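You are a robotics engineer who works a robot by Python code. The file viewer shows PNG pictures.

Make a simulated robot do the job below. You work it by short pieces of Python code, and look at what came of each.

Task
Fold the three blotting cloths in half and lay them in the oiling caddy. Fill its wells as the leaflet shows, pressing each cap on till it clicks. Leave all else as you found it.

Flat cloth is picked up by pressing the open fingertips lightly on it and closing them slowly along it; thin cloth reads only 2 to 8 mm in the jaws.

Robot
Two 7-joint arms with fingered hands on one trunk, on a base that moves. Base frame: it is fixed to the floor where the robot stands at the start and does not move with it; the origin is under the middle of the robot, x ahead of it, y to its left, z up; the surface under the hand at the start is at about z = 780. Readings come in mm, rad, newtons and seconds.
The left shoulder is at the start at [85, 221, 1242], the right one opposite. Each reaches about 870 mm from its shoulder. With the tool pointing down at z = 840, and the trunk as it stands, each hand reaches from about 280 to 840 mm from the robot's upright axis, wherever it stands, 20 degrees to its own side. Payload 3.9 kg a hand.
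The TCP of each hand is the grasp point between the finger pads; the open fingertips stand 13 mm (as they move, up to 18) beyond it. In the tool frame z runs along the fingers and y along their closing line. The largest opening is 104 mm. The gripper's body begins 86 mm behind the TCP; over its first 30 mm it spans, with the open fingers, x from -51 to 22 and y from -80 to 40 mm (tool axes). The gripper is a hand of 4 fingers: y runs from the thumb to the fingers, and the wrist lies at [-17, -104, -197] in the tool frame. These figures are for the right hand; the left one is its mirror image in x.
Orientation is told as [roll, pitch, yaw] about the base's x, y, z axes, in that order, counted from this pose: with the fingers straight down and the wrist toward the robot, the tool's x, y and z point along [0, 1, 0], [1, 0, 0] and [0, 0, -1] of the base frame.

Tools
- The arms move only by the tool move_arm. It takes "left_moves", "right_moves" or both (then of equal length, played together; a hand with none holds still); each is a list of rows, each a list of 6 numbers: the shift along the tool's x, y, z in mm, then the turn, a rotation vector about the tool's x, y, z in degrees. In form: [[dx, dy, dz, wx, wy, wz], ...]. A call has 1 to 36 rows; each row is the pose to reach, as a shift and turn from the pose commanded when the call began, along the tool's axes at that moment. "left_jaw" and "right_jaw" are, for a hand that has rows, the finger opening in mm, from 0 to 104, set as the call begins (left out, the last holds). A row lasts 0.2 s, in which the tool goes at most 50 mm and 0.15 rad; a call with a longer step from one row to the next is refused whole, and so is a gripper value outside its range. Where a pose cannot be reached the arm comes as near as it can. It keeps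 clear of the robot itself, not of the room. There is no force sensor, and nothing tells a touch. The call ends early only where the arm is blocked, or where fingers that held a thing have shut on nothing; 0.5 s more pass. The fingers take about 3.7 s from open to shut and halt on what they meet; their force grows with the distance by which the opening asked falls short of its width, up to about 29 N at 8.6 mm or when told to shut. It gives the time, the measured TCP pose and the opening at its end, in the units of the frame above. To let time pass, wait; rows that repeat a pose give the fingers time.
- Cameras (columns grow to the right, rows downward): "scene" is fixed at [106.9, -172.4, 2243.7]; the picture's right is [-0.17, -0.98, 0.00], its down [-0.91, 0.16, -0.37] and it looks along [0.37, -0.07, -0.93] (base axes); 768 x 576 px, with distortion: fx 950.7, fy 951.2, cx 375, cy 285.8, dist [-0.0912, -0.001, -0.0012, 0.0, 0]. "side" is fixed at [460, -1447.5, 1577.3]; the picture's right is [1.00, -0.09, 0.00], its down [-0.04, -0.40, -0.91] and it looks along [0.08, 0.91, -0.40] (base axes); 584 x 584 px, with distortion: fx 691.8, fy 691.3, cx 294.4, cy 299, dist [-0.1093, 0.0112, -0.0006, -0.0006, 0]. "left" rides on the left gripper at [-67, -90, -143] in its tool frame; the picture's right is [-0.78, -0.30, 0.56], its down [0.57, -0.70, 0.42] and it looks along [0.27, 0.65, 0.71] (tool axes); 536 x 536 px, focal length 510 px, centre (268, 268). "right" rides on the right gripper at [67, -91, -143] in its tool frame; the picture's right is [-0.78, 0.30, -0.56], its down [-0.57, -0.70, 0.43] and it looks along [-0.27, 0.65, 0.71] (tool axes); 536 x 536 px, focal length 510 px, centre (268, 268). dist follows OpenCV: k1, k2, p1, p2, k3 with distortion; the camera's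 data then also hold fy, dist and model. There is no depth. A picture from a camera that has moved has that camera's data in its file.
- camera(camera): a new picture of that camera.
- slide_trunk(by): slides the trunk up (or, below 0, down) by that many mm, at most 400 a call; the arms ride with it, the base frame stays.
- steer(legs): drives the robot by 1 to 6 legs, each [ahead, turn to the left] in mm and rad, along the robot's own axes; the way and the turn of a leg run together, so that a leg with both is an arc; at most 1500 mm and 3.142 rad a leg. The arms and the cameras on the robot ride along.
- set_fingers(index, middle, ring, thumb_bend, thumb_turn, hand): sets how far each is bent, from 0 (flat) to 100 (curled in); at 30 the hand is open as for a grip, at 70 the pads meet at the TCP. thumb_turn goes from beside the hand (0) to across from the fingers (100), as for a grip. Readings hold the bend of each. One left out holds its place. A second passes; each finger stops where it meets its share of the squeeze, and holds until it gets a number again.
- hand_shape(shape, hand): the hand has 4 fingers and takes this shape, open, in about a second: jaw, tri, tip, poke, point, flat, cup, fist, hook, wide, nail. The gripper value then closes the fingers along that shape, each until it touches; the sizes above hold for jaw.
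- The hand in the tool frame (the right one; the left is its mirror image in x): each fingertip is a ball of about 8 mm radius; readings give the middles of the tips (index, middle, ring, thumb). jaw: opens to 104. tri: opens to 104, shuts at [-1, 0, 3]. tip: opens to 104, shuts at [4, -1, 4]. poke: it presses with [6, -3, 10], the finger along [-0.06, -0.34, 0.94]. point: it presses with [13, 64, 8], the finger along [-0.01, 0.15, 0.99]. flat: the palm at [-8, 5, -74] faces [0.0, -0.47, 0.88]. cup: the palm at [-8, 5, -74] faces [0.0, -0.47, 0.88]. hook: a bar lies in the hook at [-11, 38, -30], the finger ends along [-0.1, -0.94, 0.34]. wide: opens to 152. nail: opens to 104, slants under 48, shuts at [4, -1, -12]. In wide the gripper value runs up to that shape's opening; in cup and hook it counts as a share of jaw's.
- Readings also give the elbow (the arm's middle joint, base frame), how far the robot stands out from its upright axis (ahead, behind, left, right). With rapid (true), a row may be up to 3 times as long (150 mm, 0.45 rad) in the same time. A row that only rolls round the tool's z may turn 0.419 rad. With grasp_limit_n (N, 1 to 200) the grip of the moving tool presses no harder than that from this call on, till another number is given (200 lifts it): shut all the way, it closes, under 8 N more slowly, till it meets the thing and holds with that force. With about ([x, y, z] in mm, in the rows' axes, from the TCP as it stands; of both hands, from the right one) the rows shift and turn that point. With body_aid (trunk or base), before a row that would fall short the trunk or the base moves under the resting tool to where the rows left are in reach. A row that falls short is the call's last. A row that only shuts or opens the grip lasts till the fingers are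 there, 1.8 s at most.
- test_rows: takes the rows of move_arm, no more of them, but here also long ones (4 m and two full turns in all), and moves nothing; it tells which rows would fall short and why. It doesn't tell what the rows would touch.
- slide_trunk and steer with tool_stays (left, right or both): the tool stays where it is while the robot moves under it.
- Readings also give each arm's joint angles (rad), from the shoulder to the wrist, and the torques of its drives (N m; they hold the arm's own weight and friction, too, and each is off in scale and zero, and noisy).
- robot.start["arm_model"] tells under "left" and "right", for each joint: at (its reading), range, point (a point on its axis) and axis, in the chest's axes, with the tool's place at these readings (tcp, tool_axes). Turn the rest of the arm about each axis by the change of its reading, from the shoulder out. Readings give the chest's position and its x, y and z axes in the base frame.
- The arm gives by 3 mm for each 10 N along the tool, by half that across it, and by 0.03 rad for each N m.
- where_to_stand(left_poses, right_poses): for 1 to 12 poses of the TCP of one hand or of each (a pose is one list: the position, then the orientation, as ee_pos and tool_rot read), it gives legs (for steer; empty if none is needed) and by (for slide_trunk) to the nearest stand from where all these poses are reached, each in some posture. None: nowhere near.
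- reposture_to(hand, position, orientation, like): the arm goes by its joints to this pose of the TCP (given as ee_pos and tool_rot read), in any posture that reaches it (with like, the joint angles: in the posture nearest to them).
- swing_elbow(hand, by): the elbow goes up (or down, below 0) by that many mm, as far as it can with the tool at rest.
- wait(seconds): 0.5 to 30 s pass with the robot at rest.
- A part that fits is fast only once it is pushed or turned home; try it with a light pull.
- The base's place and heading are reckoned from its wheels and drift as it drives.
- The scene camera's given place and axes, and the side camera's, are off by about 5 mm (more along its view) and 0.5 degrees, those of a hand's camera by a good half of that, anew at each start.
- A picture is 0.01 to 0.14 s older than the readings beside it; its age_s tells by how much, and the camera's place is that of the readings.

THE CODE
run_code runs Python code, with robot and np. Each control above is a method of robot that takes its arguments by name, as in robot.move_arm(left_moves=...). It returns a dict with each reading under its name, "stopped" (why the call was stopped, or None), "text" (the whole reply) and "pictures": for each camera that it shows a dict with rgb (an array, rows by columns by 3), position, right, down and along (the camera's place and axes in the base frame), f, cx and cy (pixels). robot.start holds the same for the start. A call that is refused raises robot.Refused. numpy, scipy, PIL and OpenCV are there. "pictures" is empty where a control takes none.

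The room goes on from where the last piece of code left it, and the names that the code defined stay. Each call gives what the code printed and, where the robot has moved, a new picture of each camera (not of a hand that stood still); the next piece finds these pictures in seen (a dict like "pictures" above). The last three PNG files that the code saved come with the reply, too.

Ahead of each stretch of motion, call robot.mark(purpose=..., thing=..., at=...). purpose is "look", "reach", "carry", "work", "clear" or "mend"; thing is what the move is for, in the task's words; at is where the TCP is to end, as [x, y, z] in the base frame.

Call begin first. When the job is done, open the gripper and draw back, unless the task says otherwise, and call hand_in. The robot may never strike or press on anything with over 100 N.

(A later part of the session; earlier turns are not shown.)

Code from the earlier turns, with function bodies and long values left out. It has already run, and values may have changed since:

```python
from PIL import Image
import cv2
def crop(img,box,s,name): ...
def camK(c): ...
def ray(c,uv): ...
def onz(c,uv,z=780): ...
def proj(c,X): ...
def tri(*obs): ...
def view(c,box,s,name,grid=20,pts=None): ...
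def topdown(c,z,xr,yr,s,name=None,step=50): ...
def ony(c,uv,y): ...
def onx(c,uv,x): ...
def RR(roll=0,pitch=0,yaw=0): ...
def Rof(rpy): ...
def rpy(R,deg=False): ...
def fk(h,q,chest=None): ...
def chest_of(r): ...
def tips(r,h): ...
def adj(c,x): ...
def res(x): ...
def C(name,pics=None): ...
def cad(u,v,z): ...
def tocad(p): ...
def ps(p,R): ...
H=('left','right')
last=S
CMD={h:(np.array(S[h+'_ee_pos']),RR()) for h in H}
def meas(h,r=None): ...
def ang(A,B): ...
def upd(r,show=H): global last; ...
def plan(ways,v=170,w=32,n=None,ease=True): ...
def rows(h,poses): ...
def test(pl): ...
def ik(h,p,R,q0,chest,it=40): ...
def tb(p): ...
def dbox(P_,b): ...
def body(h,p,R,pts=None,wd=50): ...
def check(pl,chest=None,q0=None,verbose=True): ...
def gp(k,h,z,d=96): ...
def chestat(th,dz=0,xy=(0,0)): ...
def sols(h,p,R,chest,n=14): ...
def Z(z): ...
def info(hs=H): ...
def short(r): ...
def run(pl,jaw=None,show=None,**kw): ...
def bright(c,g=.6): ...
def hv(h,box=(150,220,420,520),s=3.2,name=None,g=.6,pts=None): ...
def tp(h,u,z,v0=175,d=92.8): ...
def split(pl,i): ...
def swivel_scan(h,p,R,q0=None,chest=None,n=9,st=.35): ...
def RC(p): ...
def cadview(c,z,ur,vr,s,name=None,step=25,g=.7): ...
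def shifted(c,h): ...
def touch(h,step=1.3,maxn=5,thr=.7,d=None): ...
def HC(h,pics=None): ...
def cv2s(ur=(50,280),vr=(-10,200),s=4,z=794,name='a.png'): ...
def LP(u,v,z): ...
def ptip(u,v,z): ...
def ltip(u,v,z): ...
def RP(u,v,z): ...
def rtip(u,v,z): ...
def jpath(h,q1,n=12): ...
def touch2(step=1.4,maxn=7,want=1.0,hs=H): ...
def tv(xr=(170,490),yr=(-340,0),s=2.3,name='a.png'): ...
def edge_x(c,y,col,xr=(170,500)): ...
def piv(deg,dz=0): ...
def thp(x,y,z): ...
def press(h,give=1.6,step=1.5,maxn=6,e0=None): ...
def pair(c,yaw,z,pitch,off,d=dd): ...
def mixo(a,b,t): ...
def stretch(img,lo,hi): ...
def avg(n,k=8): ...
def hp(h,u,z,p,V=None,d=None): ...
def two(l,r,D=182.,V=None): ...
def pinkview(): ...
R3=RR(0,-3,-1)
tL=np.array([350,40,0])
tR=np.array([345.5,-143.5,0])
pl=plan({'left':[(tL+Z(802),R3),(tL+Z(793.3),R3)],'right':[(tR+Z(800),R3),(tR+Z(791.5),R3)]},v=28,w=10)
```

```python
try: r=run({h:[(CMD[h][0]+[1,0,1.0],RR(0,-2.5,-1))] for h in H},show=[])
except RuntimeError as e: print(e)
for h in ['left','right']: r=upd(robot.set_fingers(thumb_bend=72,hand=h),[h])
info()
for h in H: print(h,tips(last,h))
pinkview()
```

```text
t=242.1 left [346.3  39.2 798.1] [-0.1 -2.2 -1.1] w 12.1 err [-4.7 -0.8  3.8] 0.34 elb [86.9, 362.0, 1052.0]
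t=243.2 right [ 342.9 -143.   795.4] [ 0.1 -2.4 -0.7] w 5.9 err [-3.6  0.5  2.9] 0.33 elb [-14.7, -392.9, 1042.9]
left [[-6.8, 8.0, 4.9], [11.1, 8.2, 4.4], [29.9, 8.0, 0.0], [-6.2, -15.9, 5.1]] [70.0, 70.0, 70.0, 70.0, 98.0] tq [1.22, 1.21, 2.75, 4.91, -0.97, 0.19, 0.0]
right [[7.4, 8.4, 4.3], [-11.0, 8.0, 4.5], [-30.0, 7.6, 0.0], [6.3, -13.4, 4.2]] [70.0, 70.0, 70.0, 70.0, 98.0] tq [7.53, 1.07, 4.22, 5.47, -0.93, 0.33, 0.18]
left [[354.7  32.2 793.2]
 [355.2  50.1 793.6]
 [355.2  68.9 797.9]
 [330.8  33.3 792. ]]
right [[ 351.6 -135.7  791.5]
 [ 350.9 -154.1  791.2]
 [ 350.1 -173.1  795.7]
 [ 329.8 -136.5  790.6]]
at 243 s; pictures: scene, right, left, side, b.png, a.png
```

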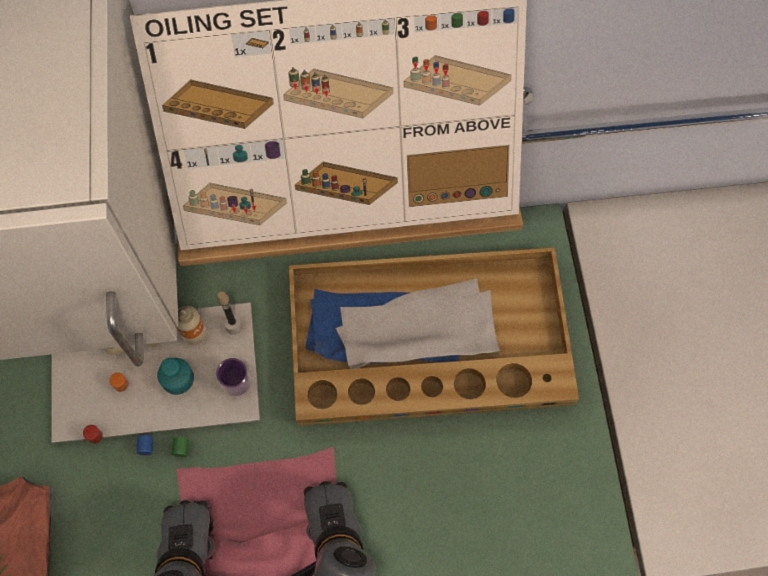

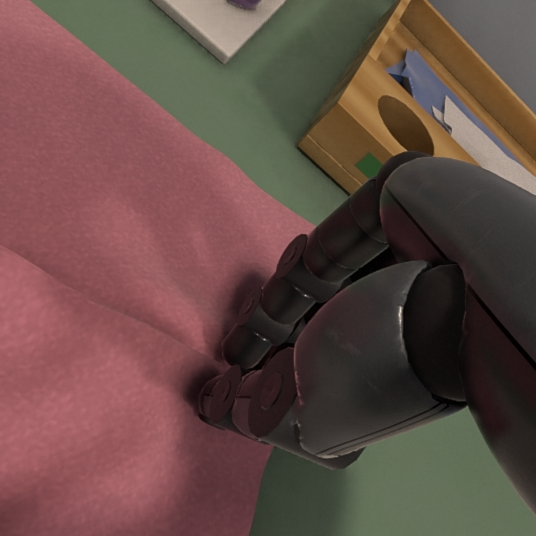

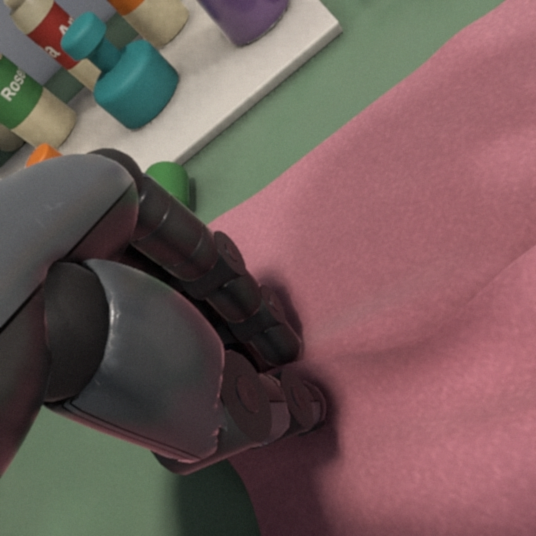

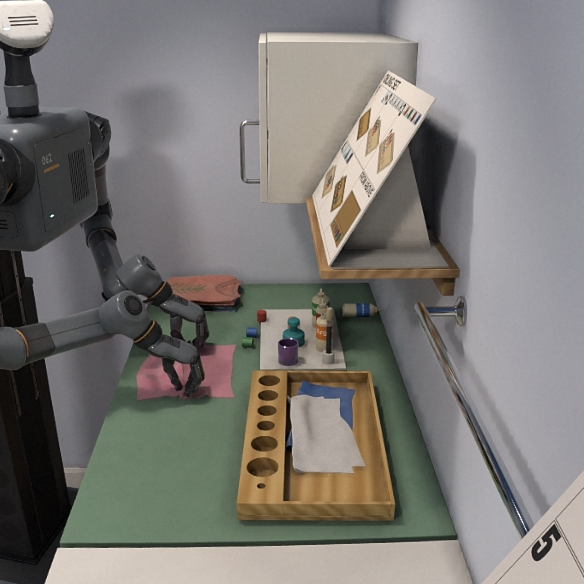

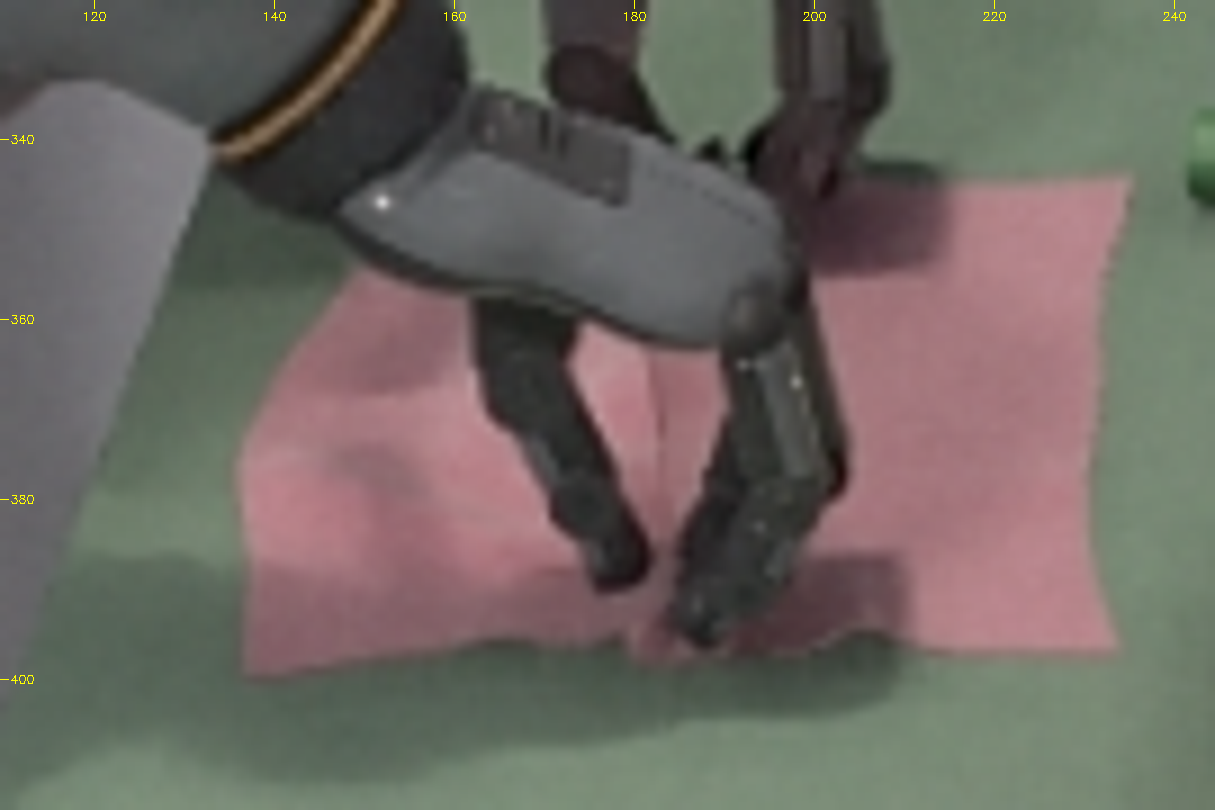

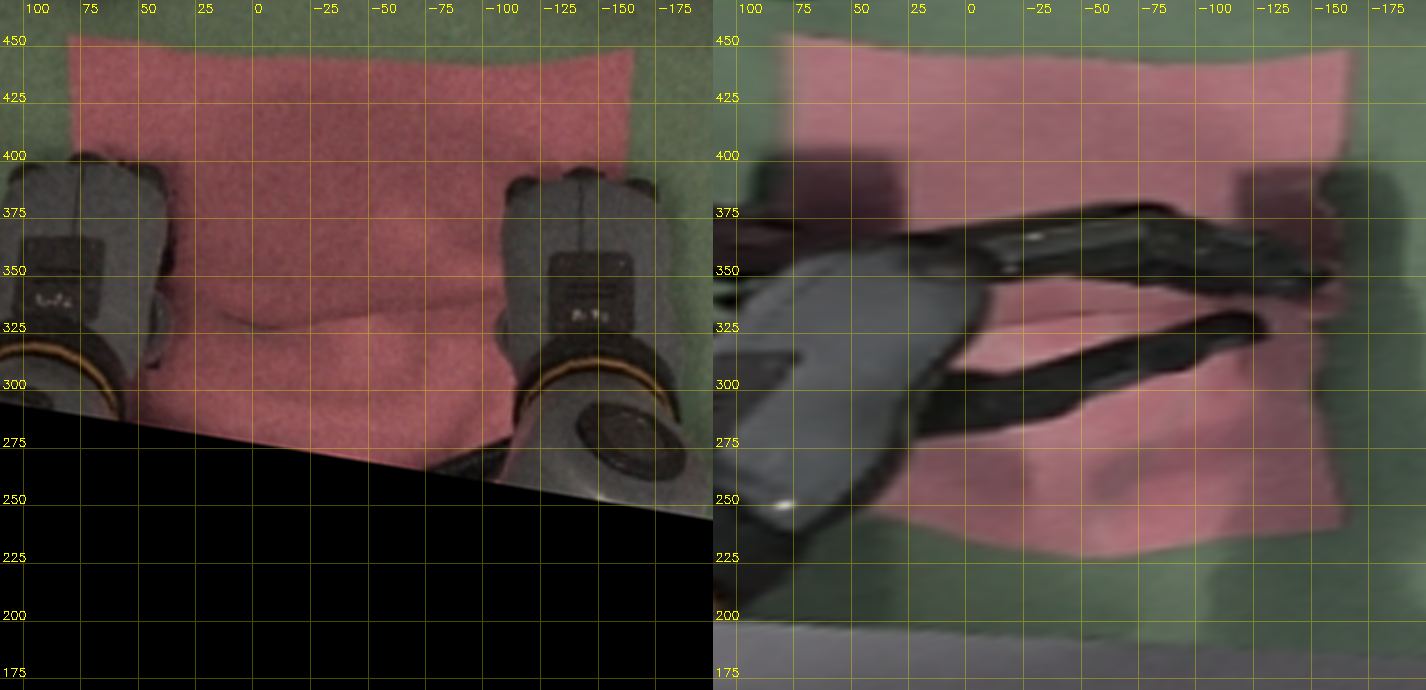

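```python
def enh(img,box,s):
    im=img[box[1]:box[3],box[0]:box[2]].astype(float);g=im[...,0]
    lo,hi=np.percentile(g,2),np.percentile(g,99.5)
    im=np.clip((im-lo*.6)/(hi-lo*.6),0,1)**.6*255
    return cv2.resize(im.astype(np.uint8),None,fx=s,fy=s,interpolation=cv2.INTER_CUBIC)
A={n:avg(n,4) for n in ['left','right','side']}
Image.fromarray(enh(A['left']['rgb'],(170,220,430,500),4)).save('a.png')
Image.fromarray(enh(A['right']['rgb'],(100,220,360,500),4)).save('b.png')
Image.fromarray(enh(A['side']['rgb'],(160,330,225,405),13)).save('c.png')
```

```text
at 243 s; pictures: a.png, b.png, c.png
```

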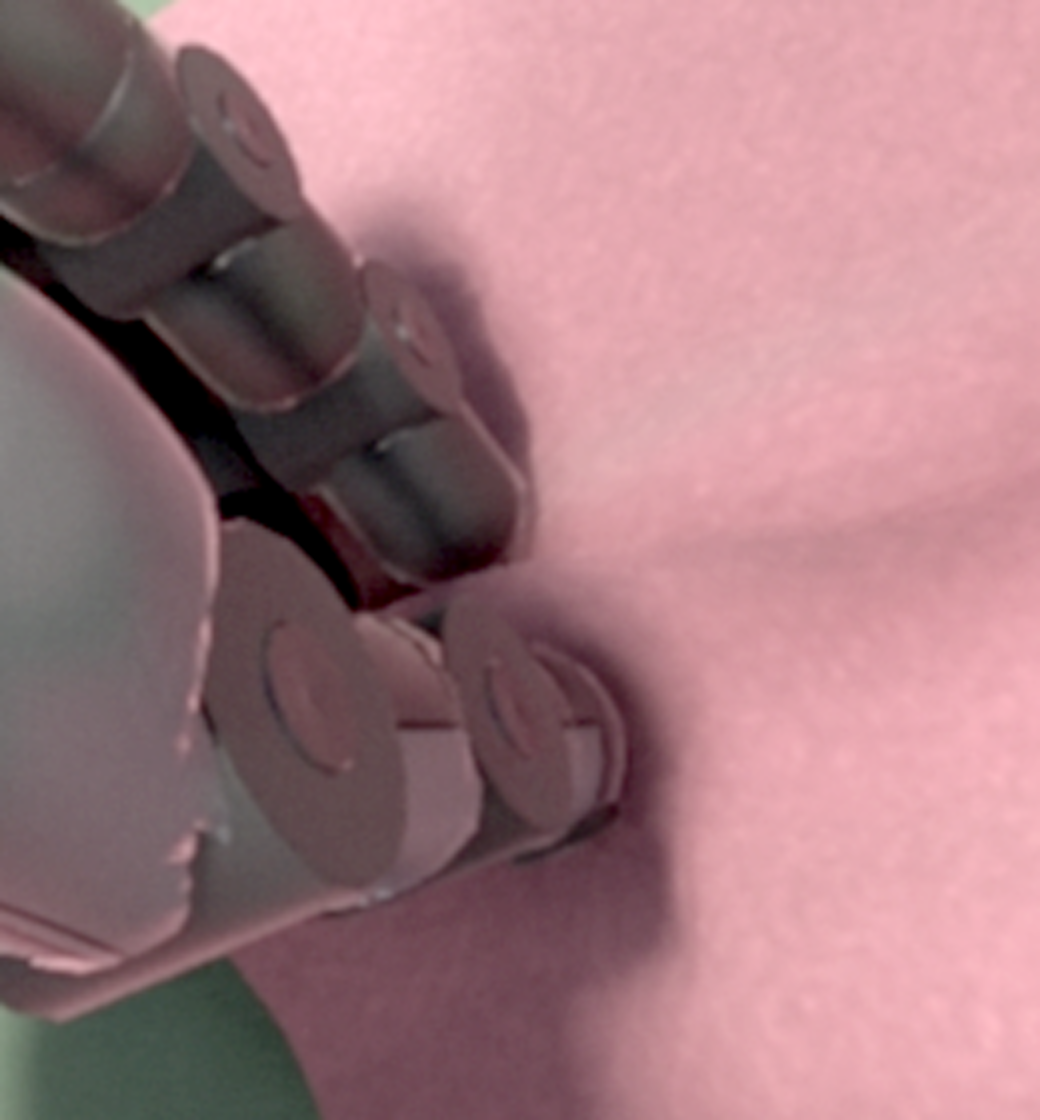

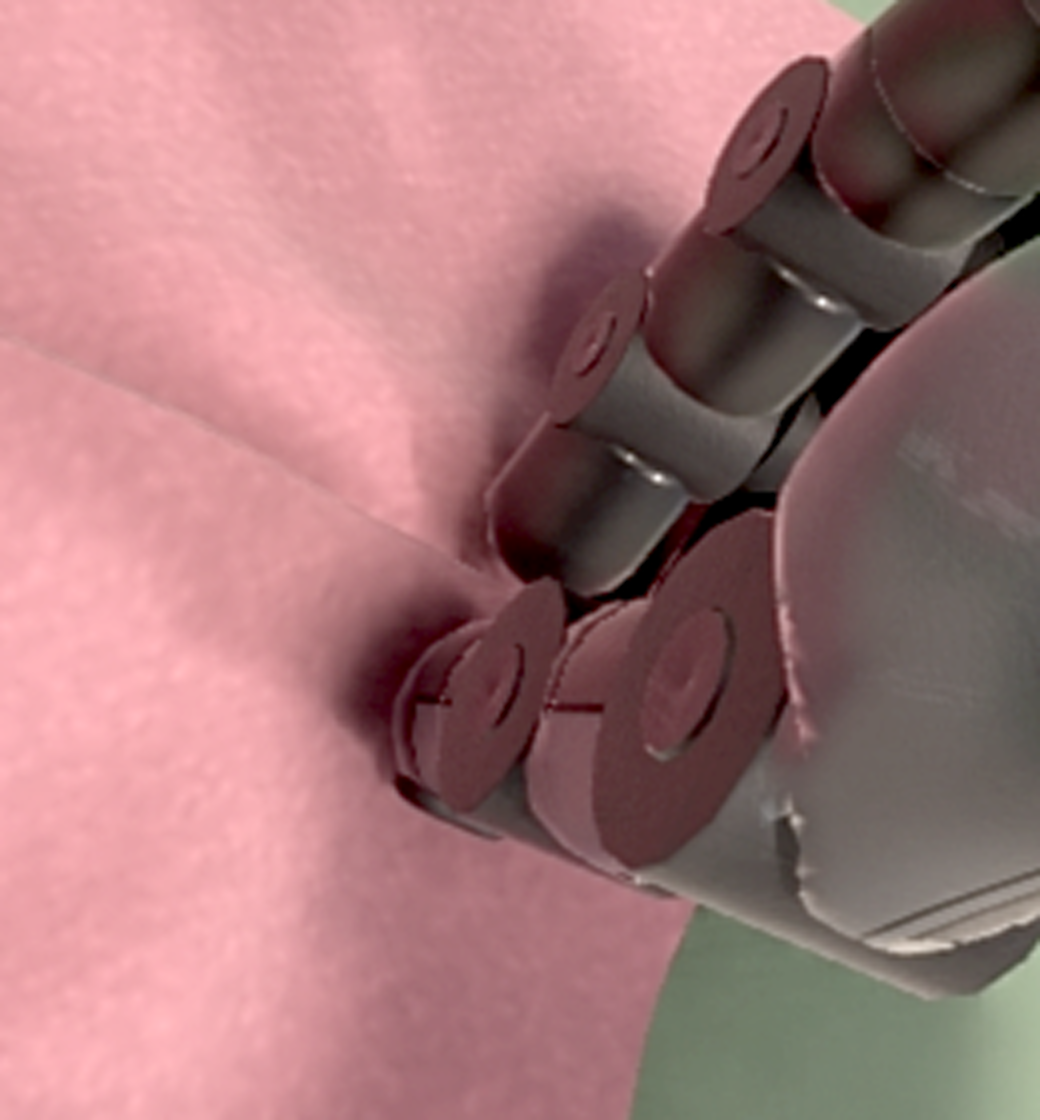

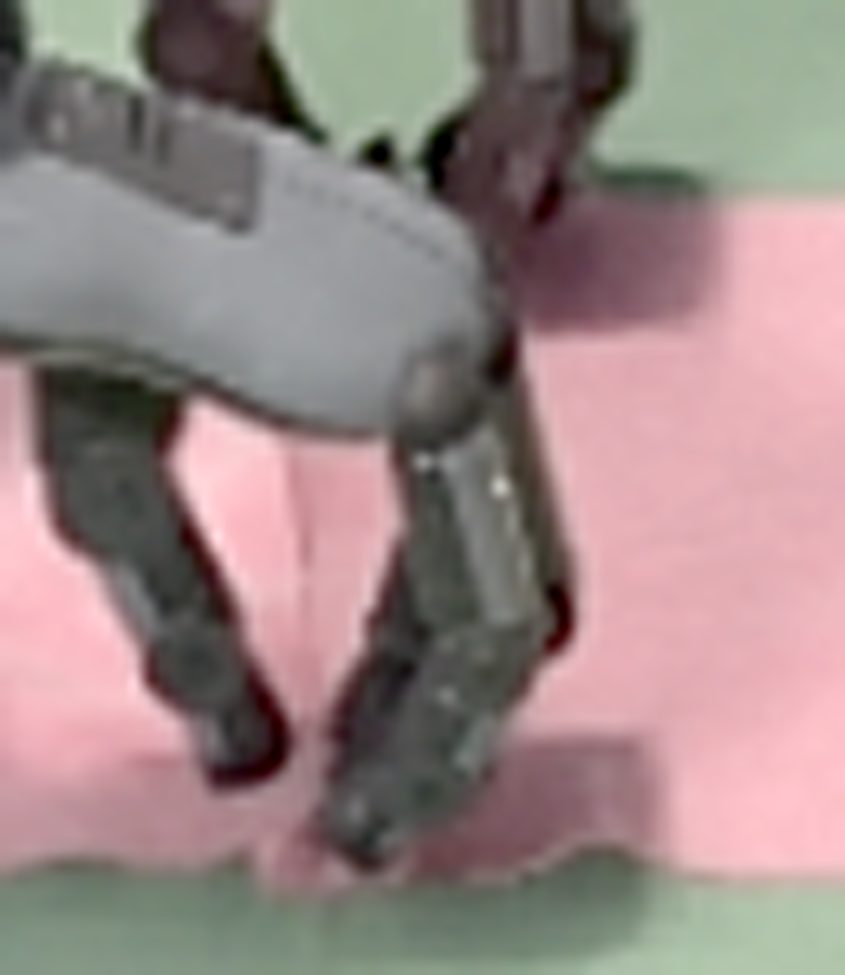

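```python
try: r=run({h:[(CMD[h][0]+[-1.5,0,-1.0],RR(0,-1.5,-1))]*4 for h in H},jaw=0)
except RuntimeError as e: print(e)
info()
for h in H: print(h,tips(last,h))
pinkview()
```

```text
t=244.4 left [346.7  38.3 796. ] [-0.1 -1.7 -1.3] w 0.0 err [-2.8 -1.7  2.7] 0.41 elb [88.0, 362.1, 1051.1]
t=244.4 right [ 343.6 -143.6  794.2] [ 0.1 -1.9 -1.1] w 0.0 err [-1.4 -0.1  2.7] 0.42 elb [-14.9, -392.0, 1041.9]
left [[-7.2, 3.0, 4.4], [11.1, 0.5, 2.5], [28.7, -0.5, 0.0], [-0.7, -10.0, 2.5]] [71.0, 72.0, 72.0, 69.0, 100.0] tq [0.78, 1.68, 2.2, 5.07, -1.14, -0.08, -0.17]
right [[6.9, 1.7, 4.5], [-11.5, 1.1, 2.6], [-29.4, -0.4, 0.1], [0.1, -5.6, 2.2]] [70.0, 72.0, 72.0, 73.0, 100.0] tq [6.98, 1.42, 3.47, 6.08, -0.75, 0.15, 0.12]
left [[349.7  31.  791.7]
 [347.5  49.4 793.5]
 [346.9  67.  795.9]
 [336.8  37.8 793.2]]
right [[ 345.6 -136.7  789.8]
 [ 344.6 -155.1  791.6]
 [ 342.6 -173.   794. ]
 [ 338.1 -143.4  791.8]]
at 245 s; pictures: scene, right, left, side, b.png, a.png
```

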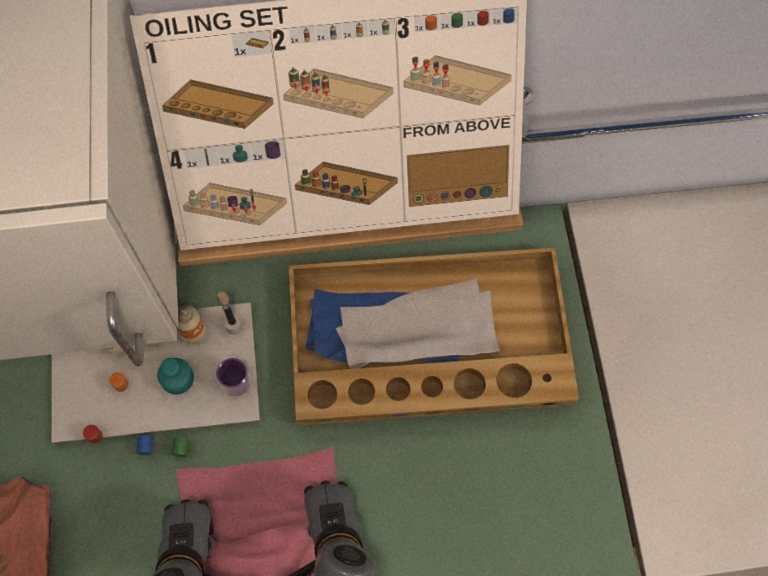

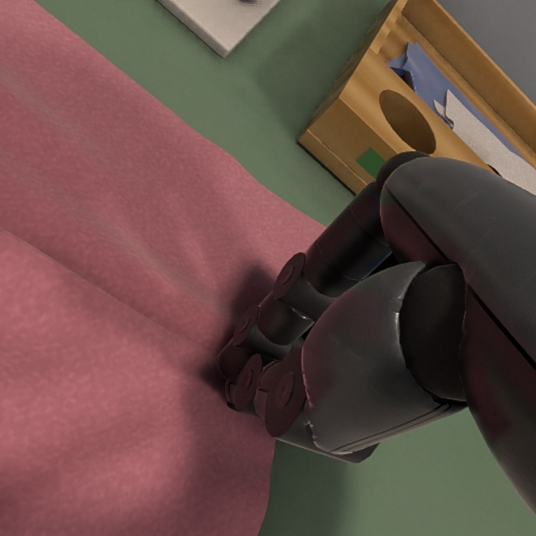

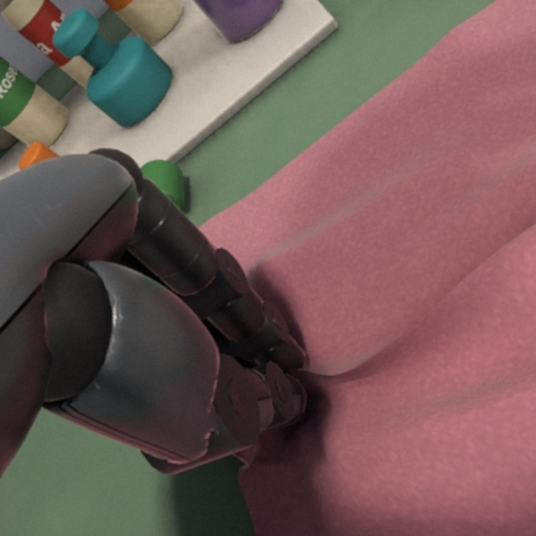

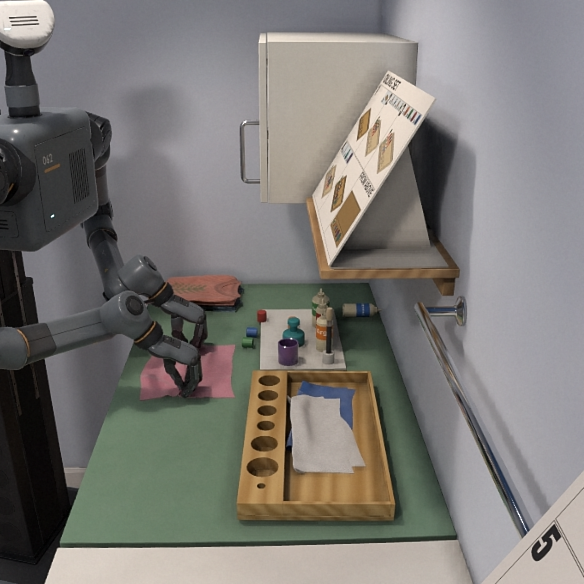

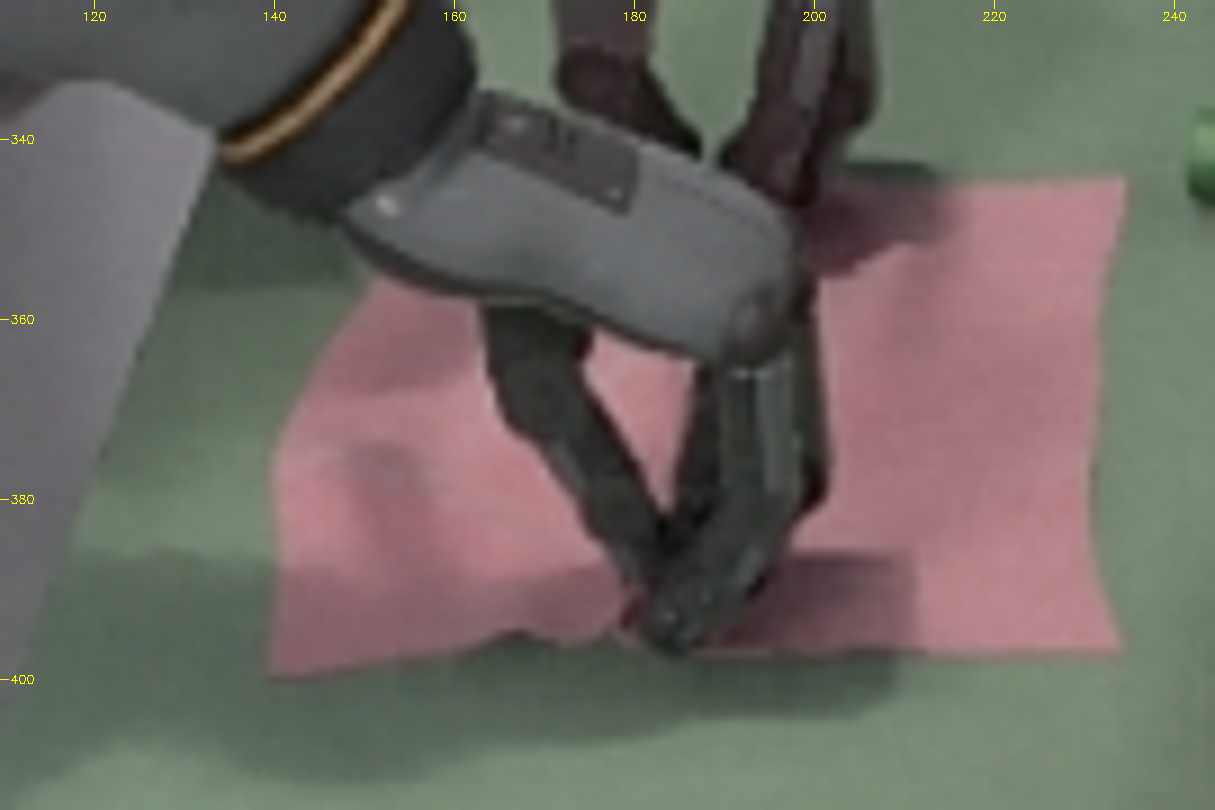

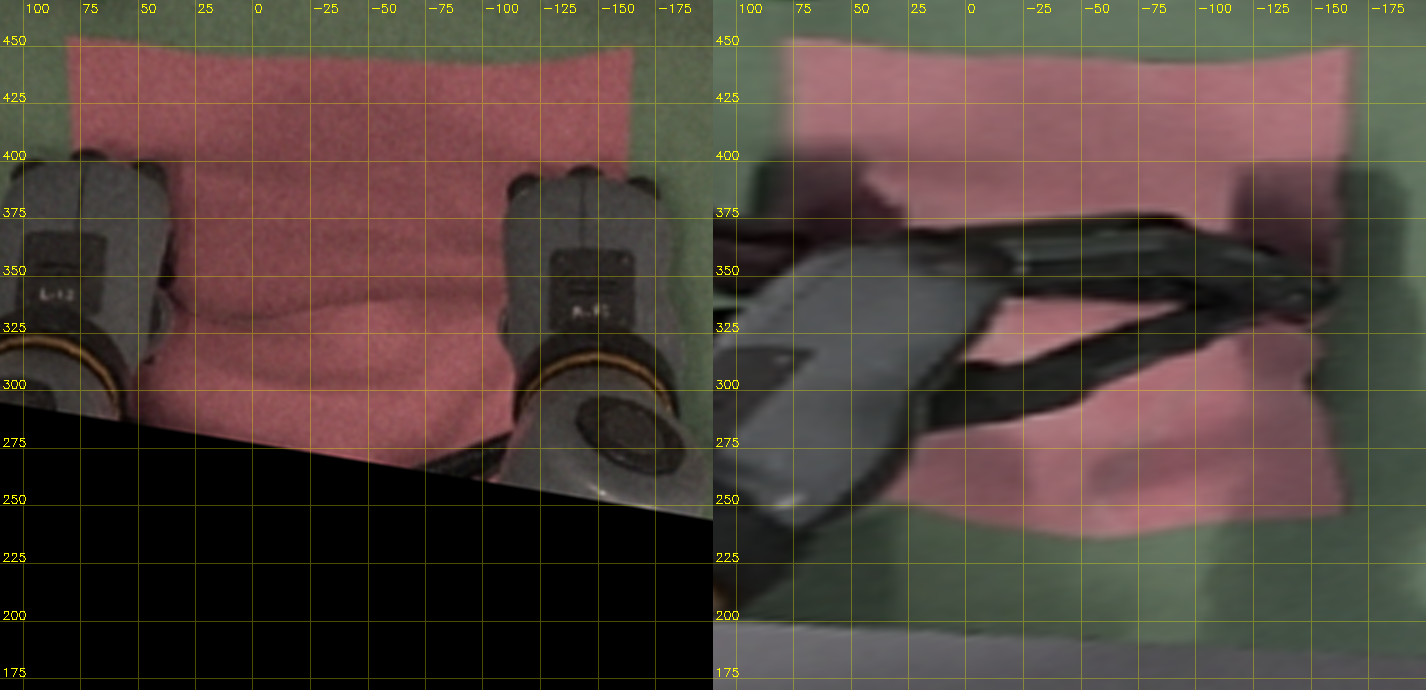

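```python
pl=plan({h:[(CMD[h][0]+[-2,0,34],CMD[h][1])] for h in H},v=28)
try: r=run(pl)
except RuntimeError as e: print(e)
info()
pinkview()
```

```text
t=246.9 left [347.2  39.3 827.3] [ 0.  -1.8 -1.2] w 0.0 err [-0.3 -0.7  0. ] 0.39 elb [86.9, 366.8, 1055.0]
t=246.9 right [ 342.8 -144.   825.1] [-0.  -1.8 -1.1] w 0.0 err [-0.2 -0.5 -0.4] 0.29 elb [-17.0, -398.3, 1046.0]
left [[-7.2, 3.0, 4.4], [11.0, 0.5, 2.2], [28.7, -0.5, 0.0], [0.2, -8.6, 3.0]] [70.0, 72.0, 72.0, 70.0, 100.0] tq [0.71, 0.29, 1.24, 8.14, -1.3, 0.09, -0.03]
right [[6.9, 1.7, 4.5], [-11.5, 1.1, 2.6], [-29.4, -0.4, 0.1], [-1.1, -5.6, 2.1]] [70.0, 72.0, 72.0, 73.0, 100.0] tq [7.29, 0.44, 3.7, 8.35, -1.04, 0.25, 0.11]
at 247 s; pictures: scene, right, left, side, b.png, a.png
```

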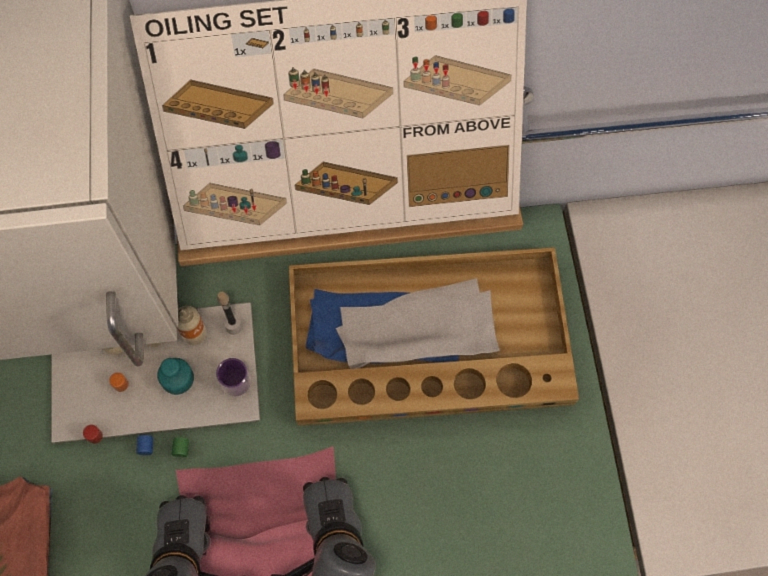

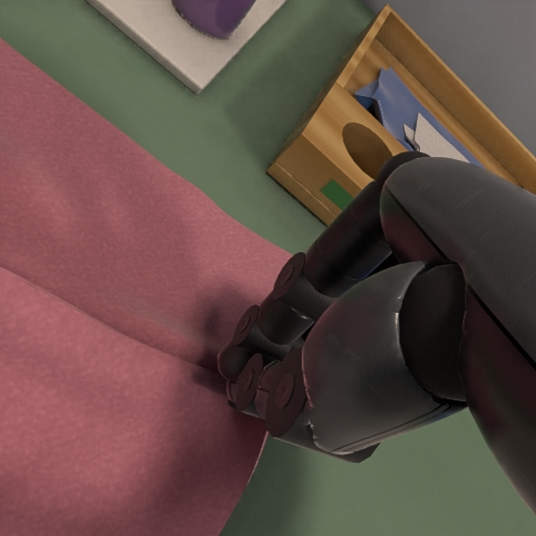

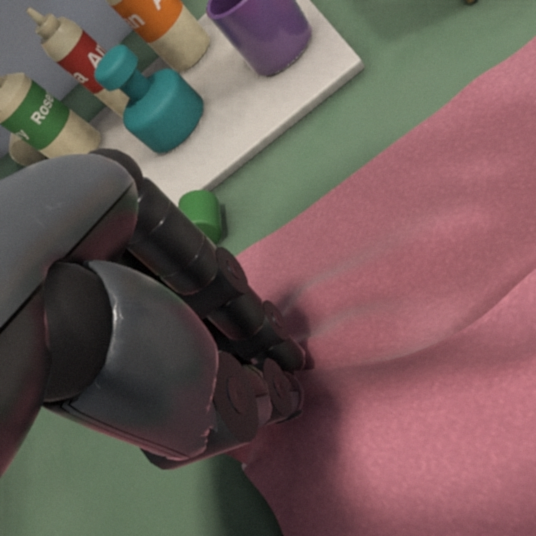

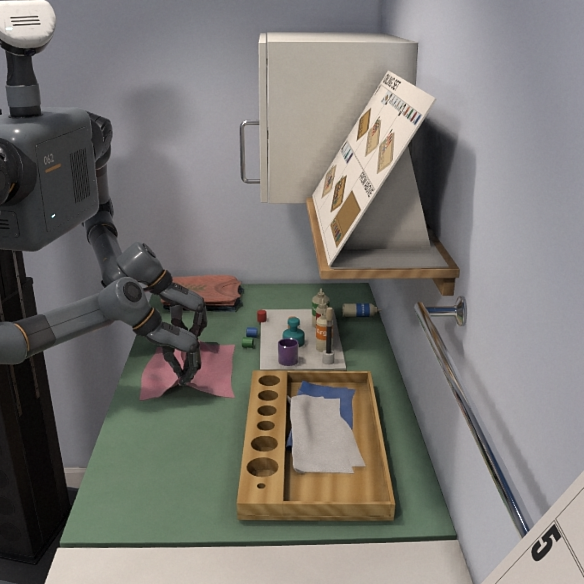

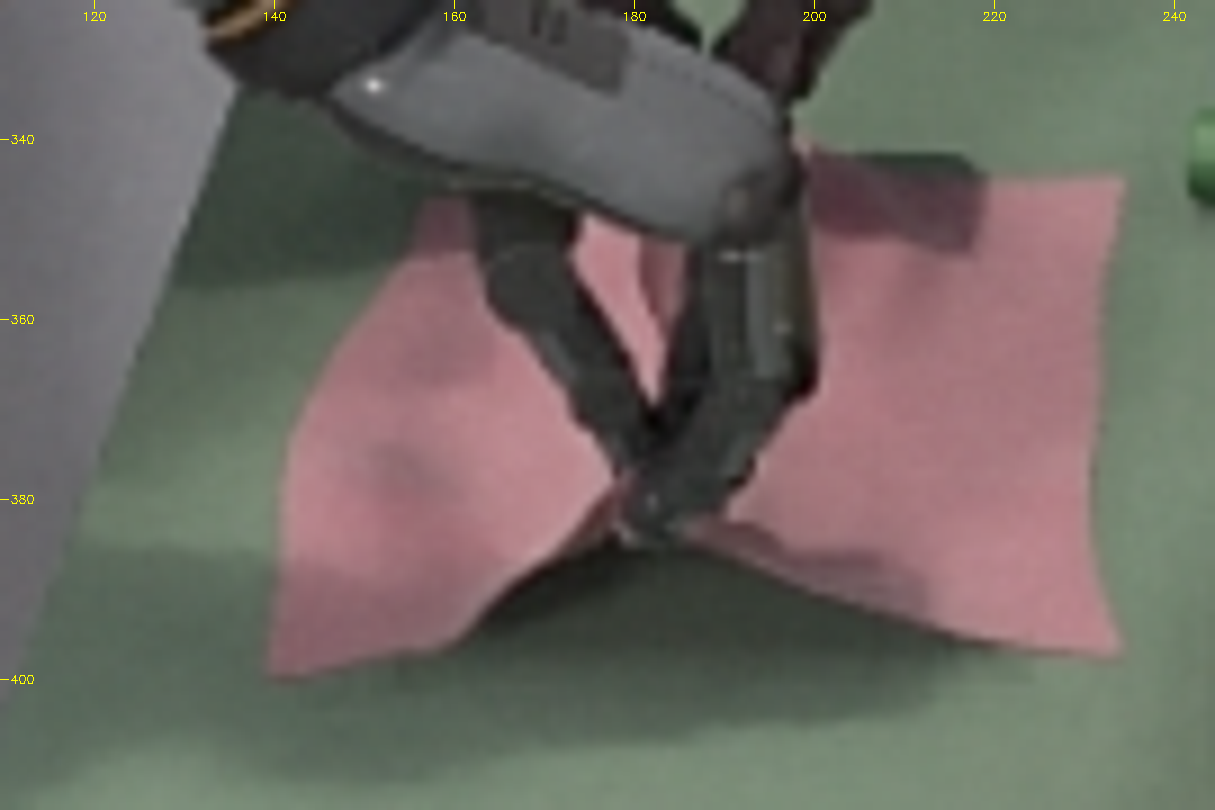

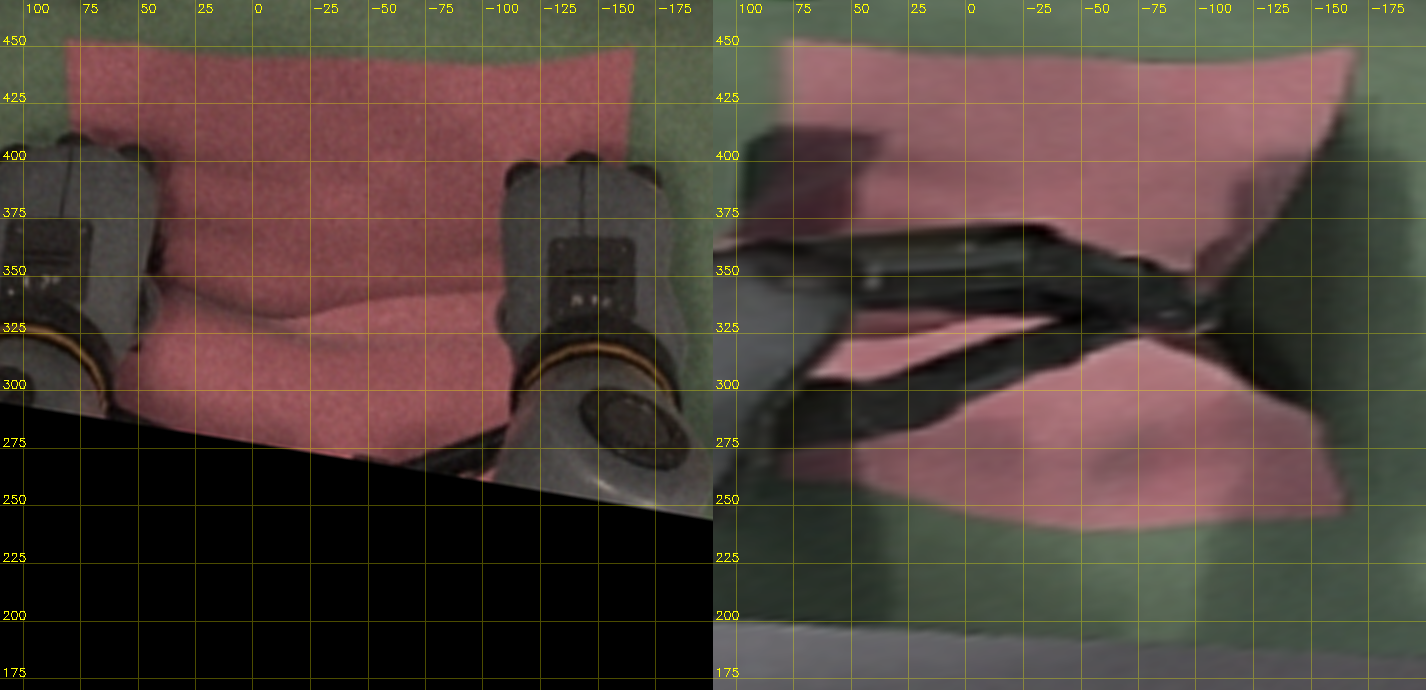

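```python
OP={'left':np.array([-3,-9,0.]),'right':np.array([-1,-10.5,0])}
dv=(CMD['left'][0]-OP['left']-CMD['right'][0]+OP['right'])[:2];dP=np.linalg.norm(dv)/2
c0=(CMD['left'][0]-OP['left']+CMD['right'][0]-OP['right'])/2;print(dP,c0)
W1=[pair(c0+[3,-3,0],-2,890,4,OP,dP),pair(c0+[18,-25,0],-3.5,948,10,OP,dP)]
pl=plan({h:[w[h] for w in W1] for h in H},v=60);check(pl)
try: r=run(pl)
except RuntimeError as e: print(e)
info()
pp={n:robot.camera(camera=n)['pictures'][n] for n in ['scene','side']}
view(bright(pp['side'],.8),(125,260,265,410),6.5,'b.png')
```

```text
91.05801721979235 [347.2 -42.  826.4]
left N 13 ikerr 0.2 q [-0.29, 0.61, -0.98, 2.44, -0.69, -1.49, 1.21] elb [ 105.5  349.4 1041. ] {'lwall': (67, 3)}
right N 13 ikerr 0.2 q [0.07, 0.78, -1.06, 2.41, -0.29, -1.29, 1.08] elb [ -17.5 -420.2 1063.3] {}
arm-arm (5, 0)
t=250.2 left [367.6  14.5 947.2] [ 0.1 -9.8 -3.3] w 0.0 err [-0.2 -0.4 -0.8] 0.3 elb [106.0, 347.8, 1039.9]
t=250.2 right [ 358.1 -168.7  947.6] [  0.1 -10.2  -3.3] w 0.0 err [-0.6 -0.3 -0.4] 0.34 elb [-16.9, -424.0, 1066.0]
left [[-7.2, 3.0, 4.4], [11.0, 0.5, 2.2], [28.7, -0.5, 0.0], [0.2, -8.6, 3.0]] [70.0, 72.0, 72.0, 70.0, 100.0] tq [1.32, -0.6, 1.2, 8.17, -1.35, 0.38, 0.08]
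right [[6.9, 1.7, 4.5], [-11.5, 1.1, 2.6], [-29.4, -0.4, 0.1], [-1.1, -5.6, 2.1]] [70.0, 72.0, 72.0, 73.0, 100.0] tq [7.9, 1.77, 4.51, 8.25, -1.02, 0.27, 0.13]
at 251 s; pictures: scene, right, left, side, b.png
```

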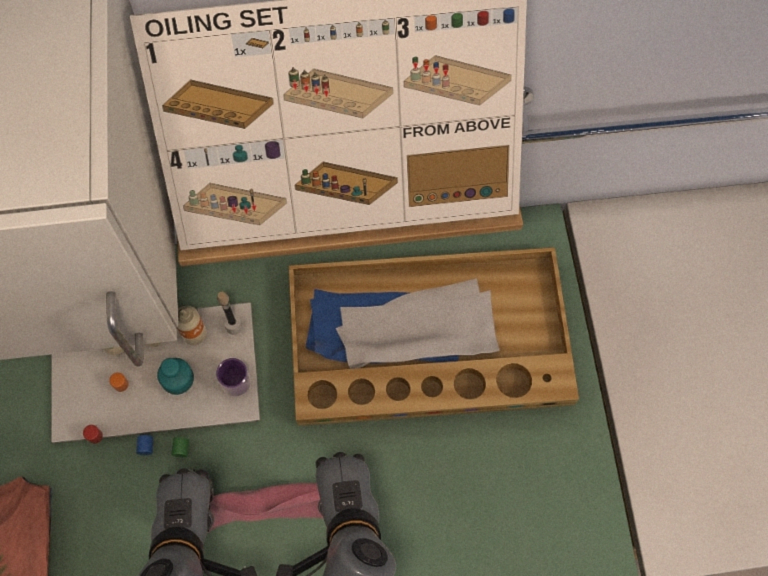

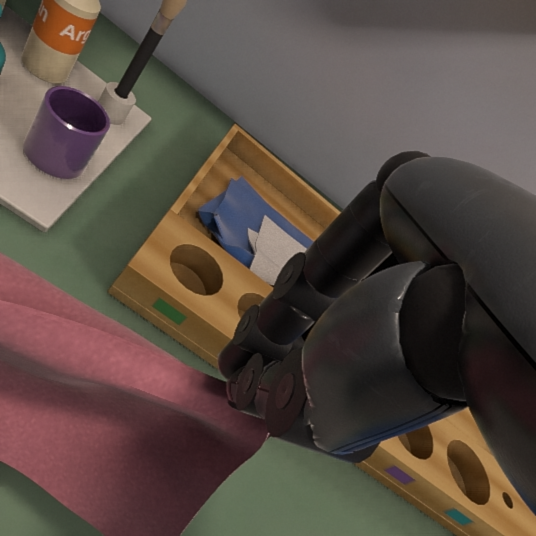

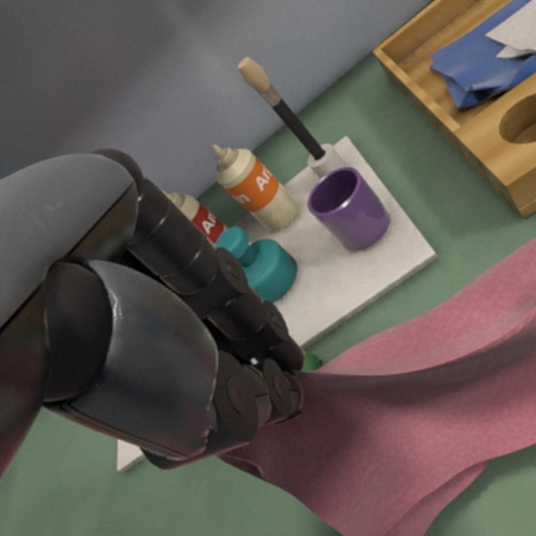

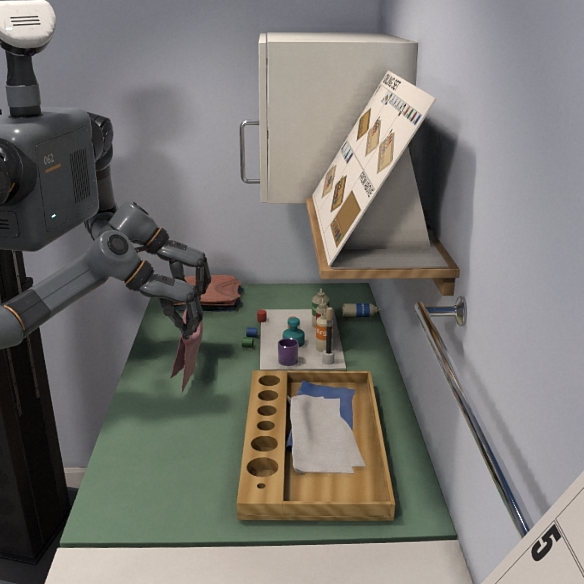

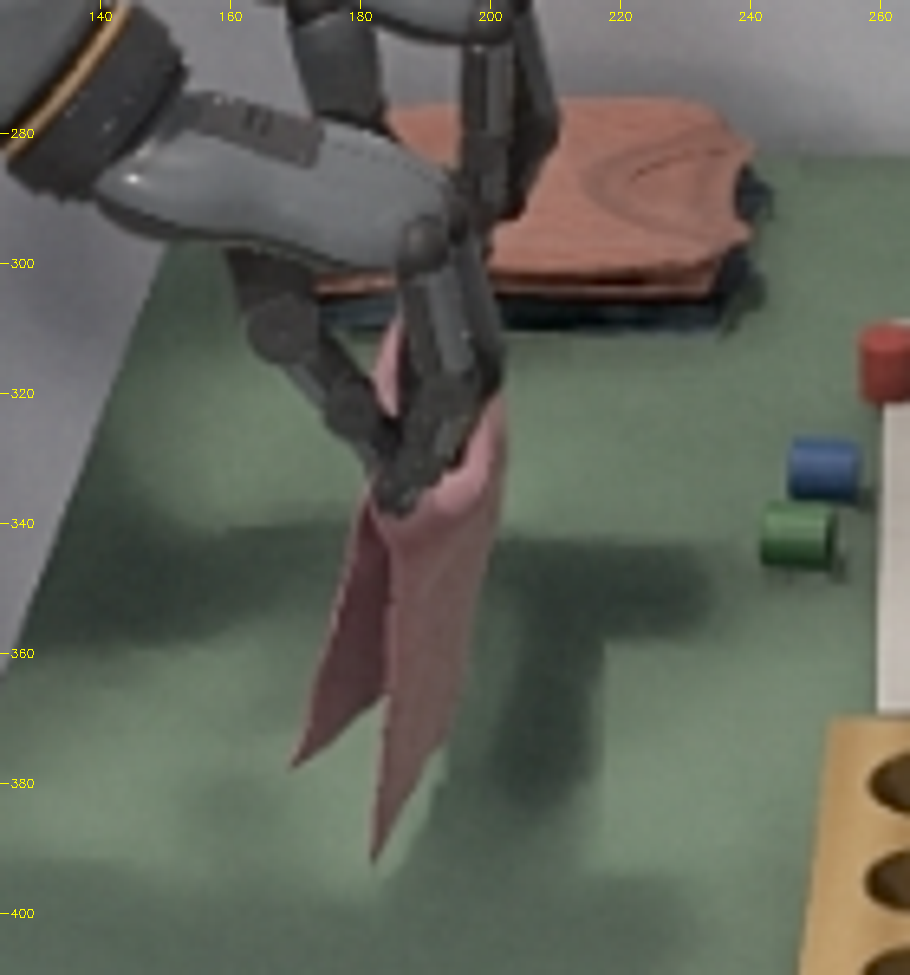

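```python
cs=C('side');cl=HC('left');cr=HC('right');cc=C('scene')
print('right corners',[ony(cs,uv,y) for uv in[(169.5,378),(182,393)] for y in(-175,-185)])
def scan(c,uv,off):
    return [(z,np.round(onz(c,uv,z)-off).astype(int)[:2].tolist()) for z in(800,815,830,845,860)]
for uv in[(536,443),(490,460),(440,490),(385,533),(365,548)]: print('L near',uv,scan(cl,uv,OP['left']))
for uv in[(485,468),(455,500),(425,536)]: print('L far',uv,scan(cl,uv,OP['left']))
for uv in[(0,462),(50,495),(100,536)]: print('R near',uv,scan(cr,uv,OP['right']))
for uv in[(215,524),(240,521),(270,519),(300,518),(320,517)]: print('scene near',uv,scan(cc,uv,0))
for uv in[(176,372),(184,366),(188,380),(193,373)]: print('side',uv,scan(cs,uv,0))
view(bright(seen['scene'],.8),(190,460,340,540),7,'a.png')
```

```text
right corners [array([ 316.1, -175. ,  838.3]), array([ 317.2, -185. ,  844.1]), array([ 339.8, -175. ,  800.5]), array([ 340.8, -185. ,  806.6])]
L near (536, 443) [(800, [362, -32]), (815, [356, -32]), (830, [350, -32]), (845, [344, -32]), (860, [338, -32])]
L near (490, 460) [(800, [366, -9]), (815, [360, -10]), (830, [354, -12]), (845, [347, -13]), (860, [341, -15])]
L near (440, 490) [(800, [366, 21]), (815, [360, 17]), (830, [354, 14]), (845, [348, 11]), (860, [341, 8])]
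L near (385, 533) [(800, [362, 57]), (815, [356, 52]), (830, [350, 47]), (845, [344, 42]), (860, [338, 36])]
L near (365, 548) [(800, [361, 70]), (815, [355, 65]), (830, [349, 59]), (845, [343, 53]), (860, [337, 47])]
L far (485, 468) [(800, [364, -5]), (815, [358, -6]), (830, [352, -8]), (845, [346, -10]), (860, [340, -12])]
L far (455, 500) [(800, [359, 16]), (815, [353, 14]), (830, [347, 11]), (845, [341, 8]), (860, [335, 5])]
L far (425, 536) [(800, [351, 38]), (815, [346, 34]), (830, [341, 30]), (845, [335, 26]), (860, [330, 22])]
R near (0, 462) [(800, [352, -111]), (815, [347, -109]), (830, [341, -108]), (845, [335, -106]), (860, [330, -105])]
R near (50, 495) [(800, [348, -139]), (815, [342, -136]), (830, [337, -133]), (845, [331, -130]), (860, [326, -127])]
R near (100, 536) [(800, [340, -171]), (815, [335, -166]), (830, [330, -161]), (845, [325, -157]), (860, [320, -152])]
scene near (215, 524) [(800, [356, 27]), (815, [354, 25]), (830, [351, 23]), (845, [349, 21]), (860, [346, 19])]
scene near (240, 521) [(800, [355, -10]), (815, [352, -12]), (830, [350, -14]), (845, [347, -15]), (860, [345, -17])]
scene near (270, 519) [(800, [350, -55]), (815, [348, -56]), (830, [345, -58]), (845, [343, -59]), (860, [340, -60])]
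scene near (300, 518) [(800, [344, -100]), (815, [342, -101]), (830, [340, -101]), (845, [337, -102]), (860, [335, -103])]
scene near (320, 517) [(800, [341, -130]), (815, [339, -130]), (830, [336, -131]), (845, [334, -131]), (860, [331, -131])]
side (176, 372) [(800, [321, -83]), (815, [324, -109]), (830, [327, -136]), (845, [329, -162]), (860, [332, -189])]
side (184, 366) [(800, [338, -57]), (815, [340, -84]), (830, [342, -111]), (845, [345, -138]), (860, [347, -164])]
side (188, 380) [(800, [350, -120]), (815, [352, -146]), (830, [354, -172]), (845, [356, -198]), (860, [358, -223])]
side (193, 373) [(800, [359, -90]), (815, [361, -117]), (830, [363, -143]), (845, [365, -169]), (860, [367, -195])]
at 251 s; pictures: a.png
```

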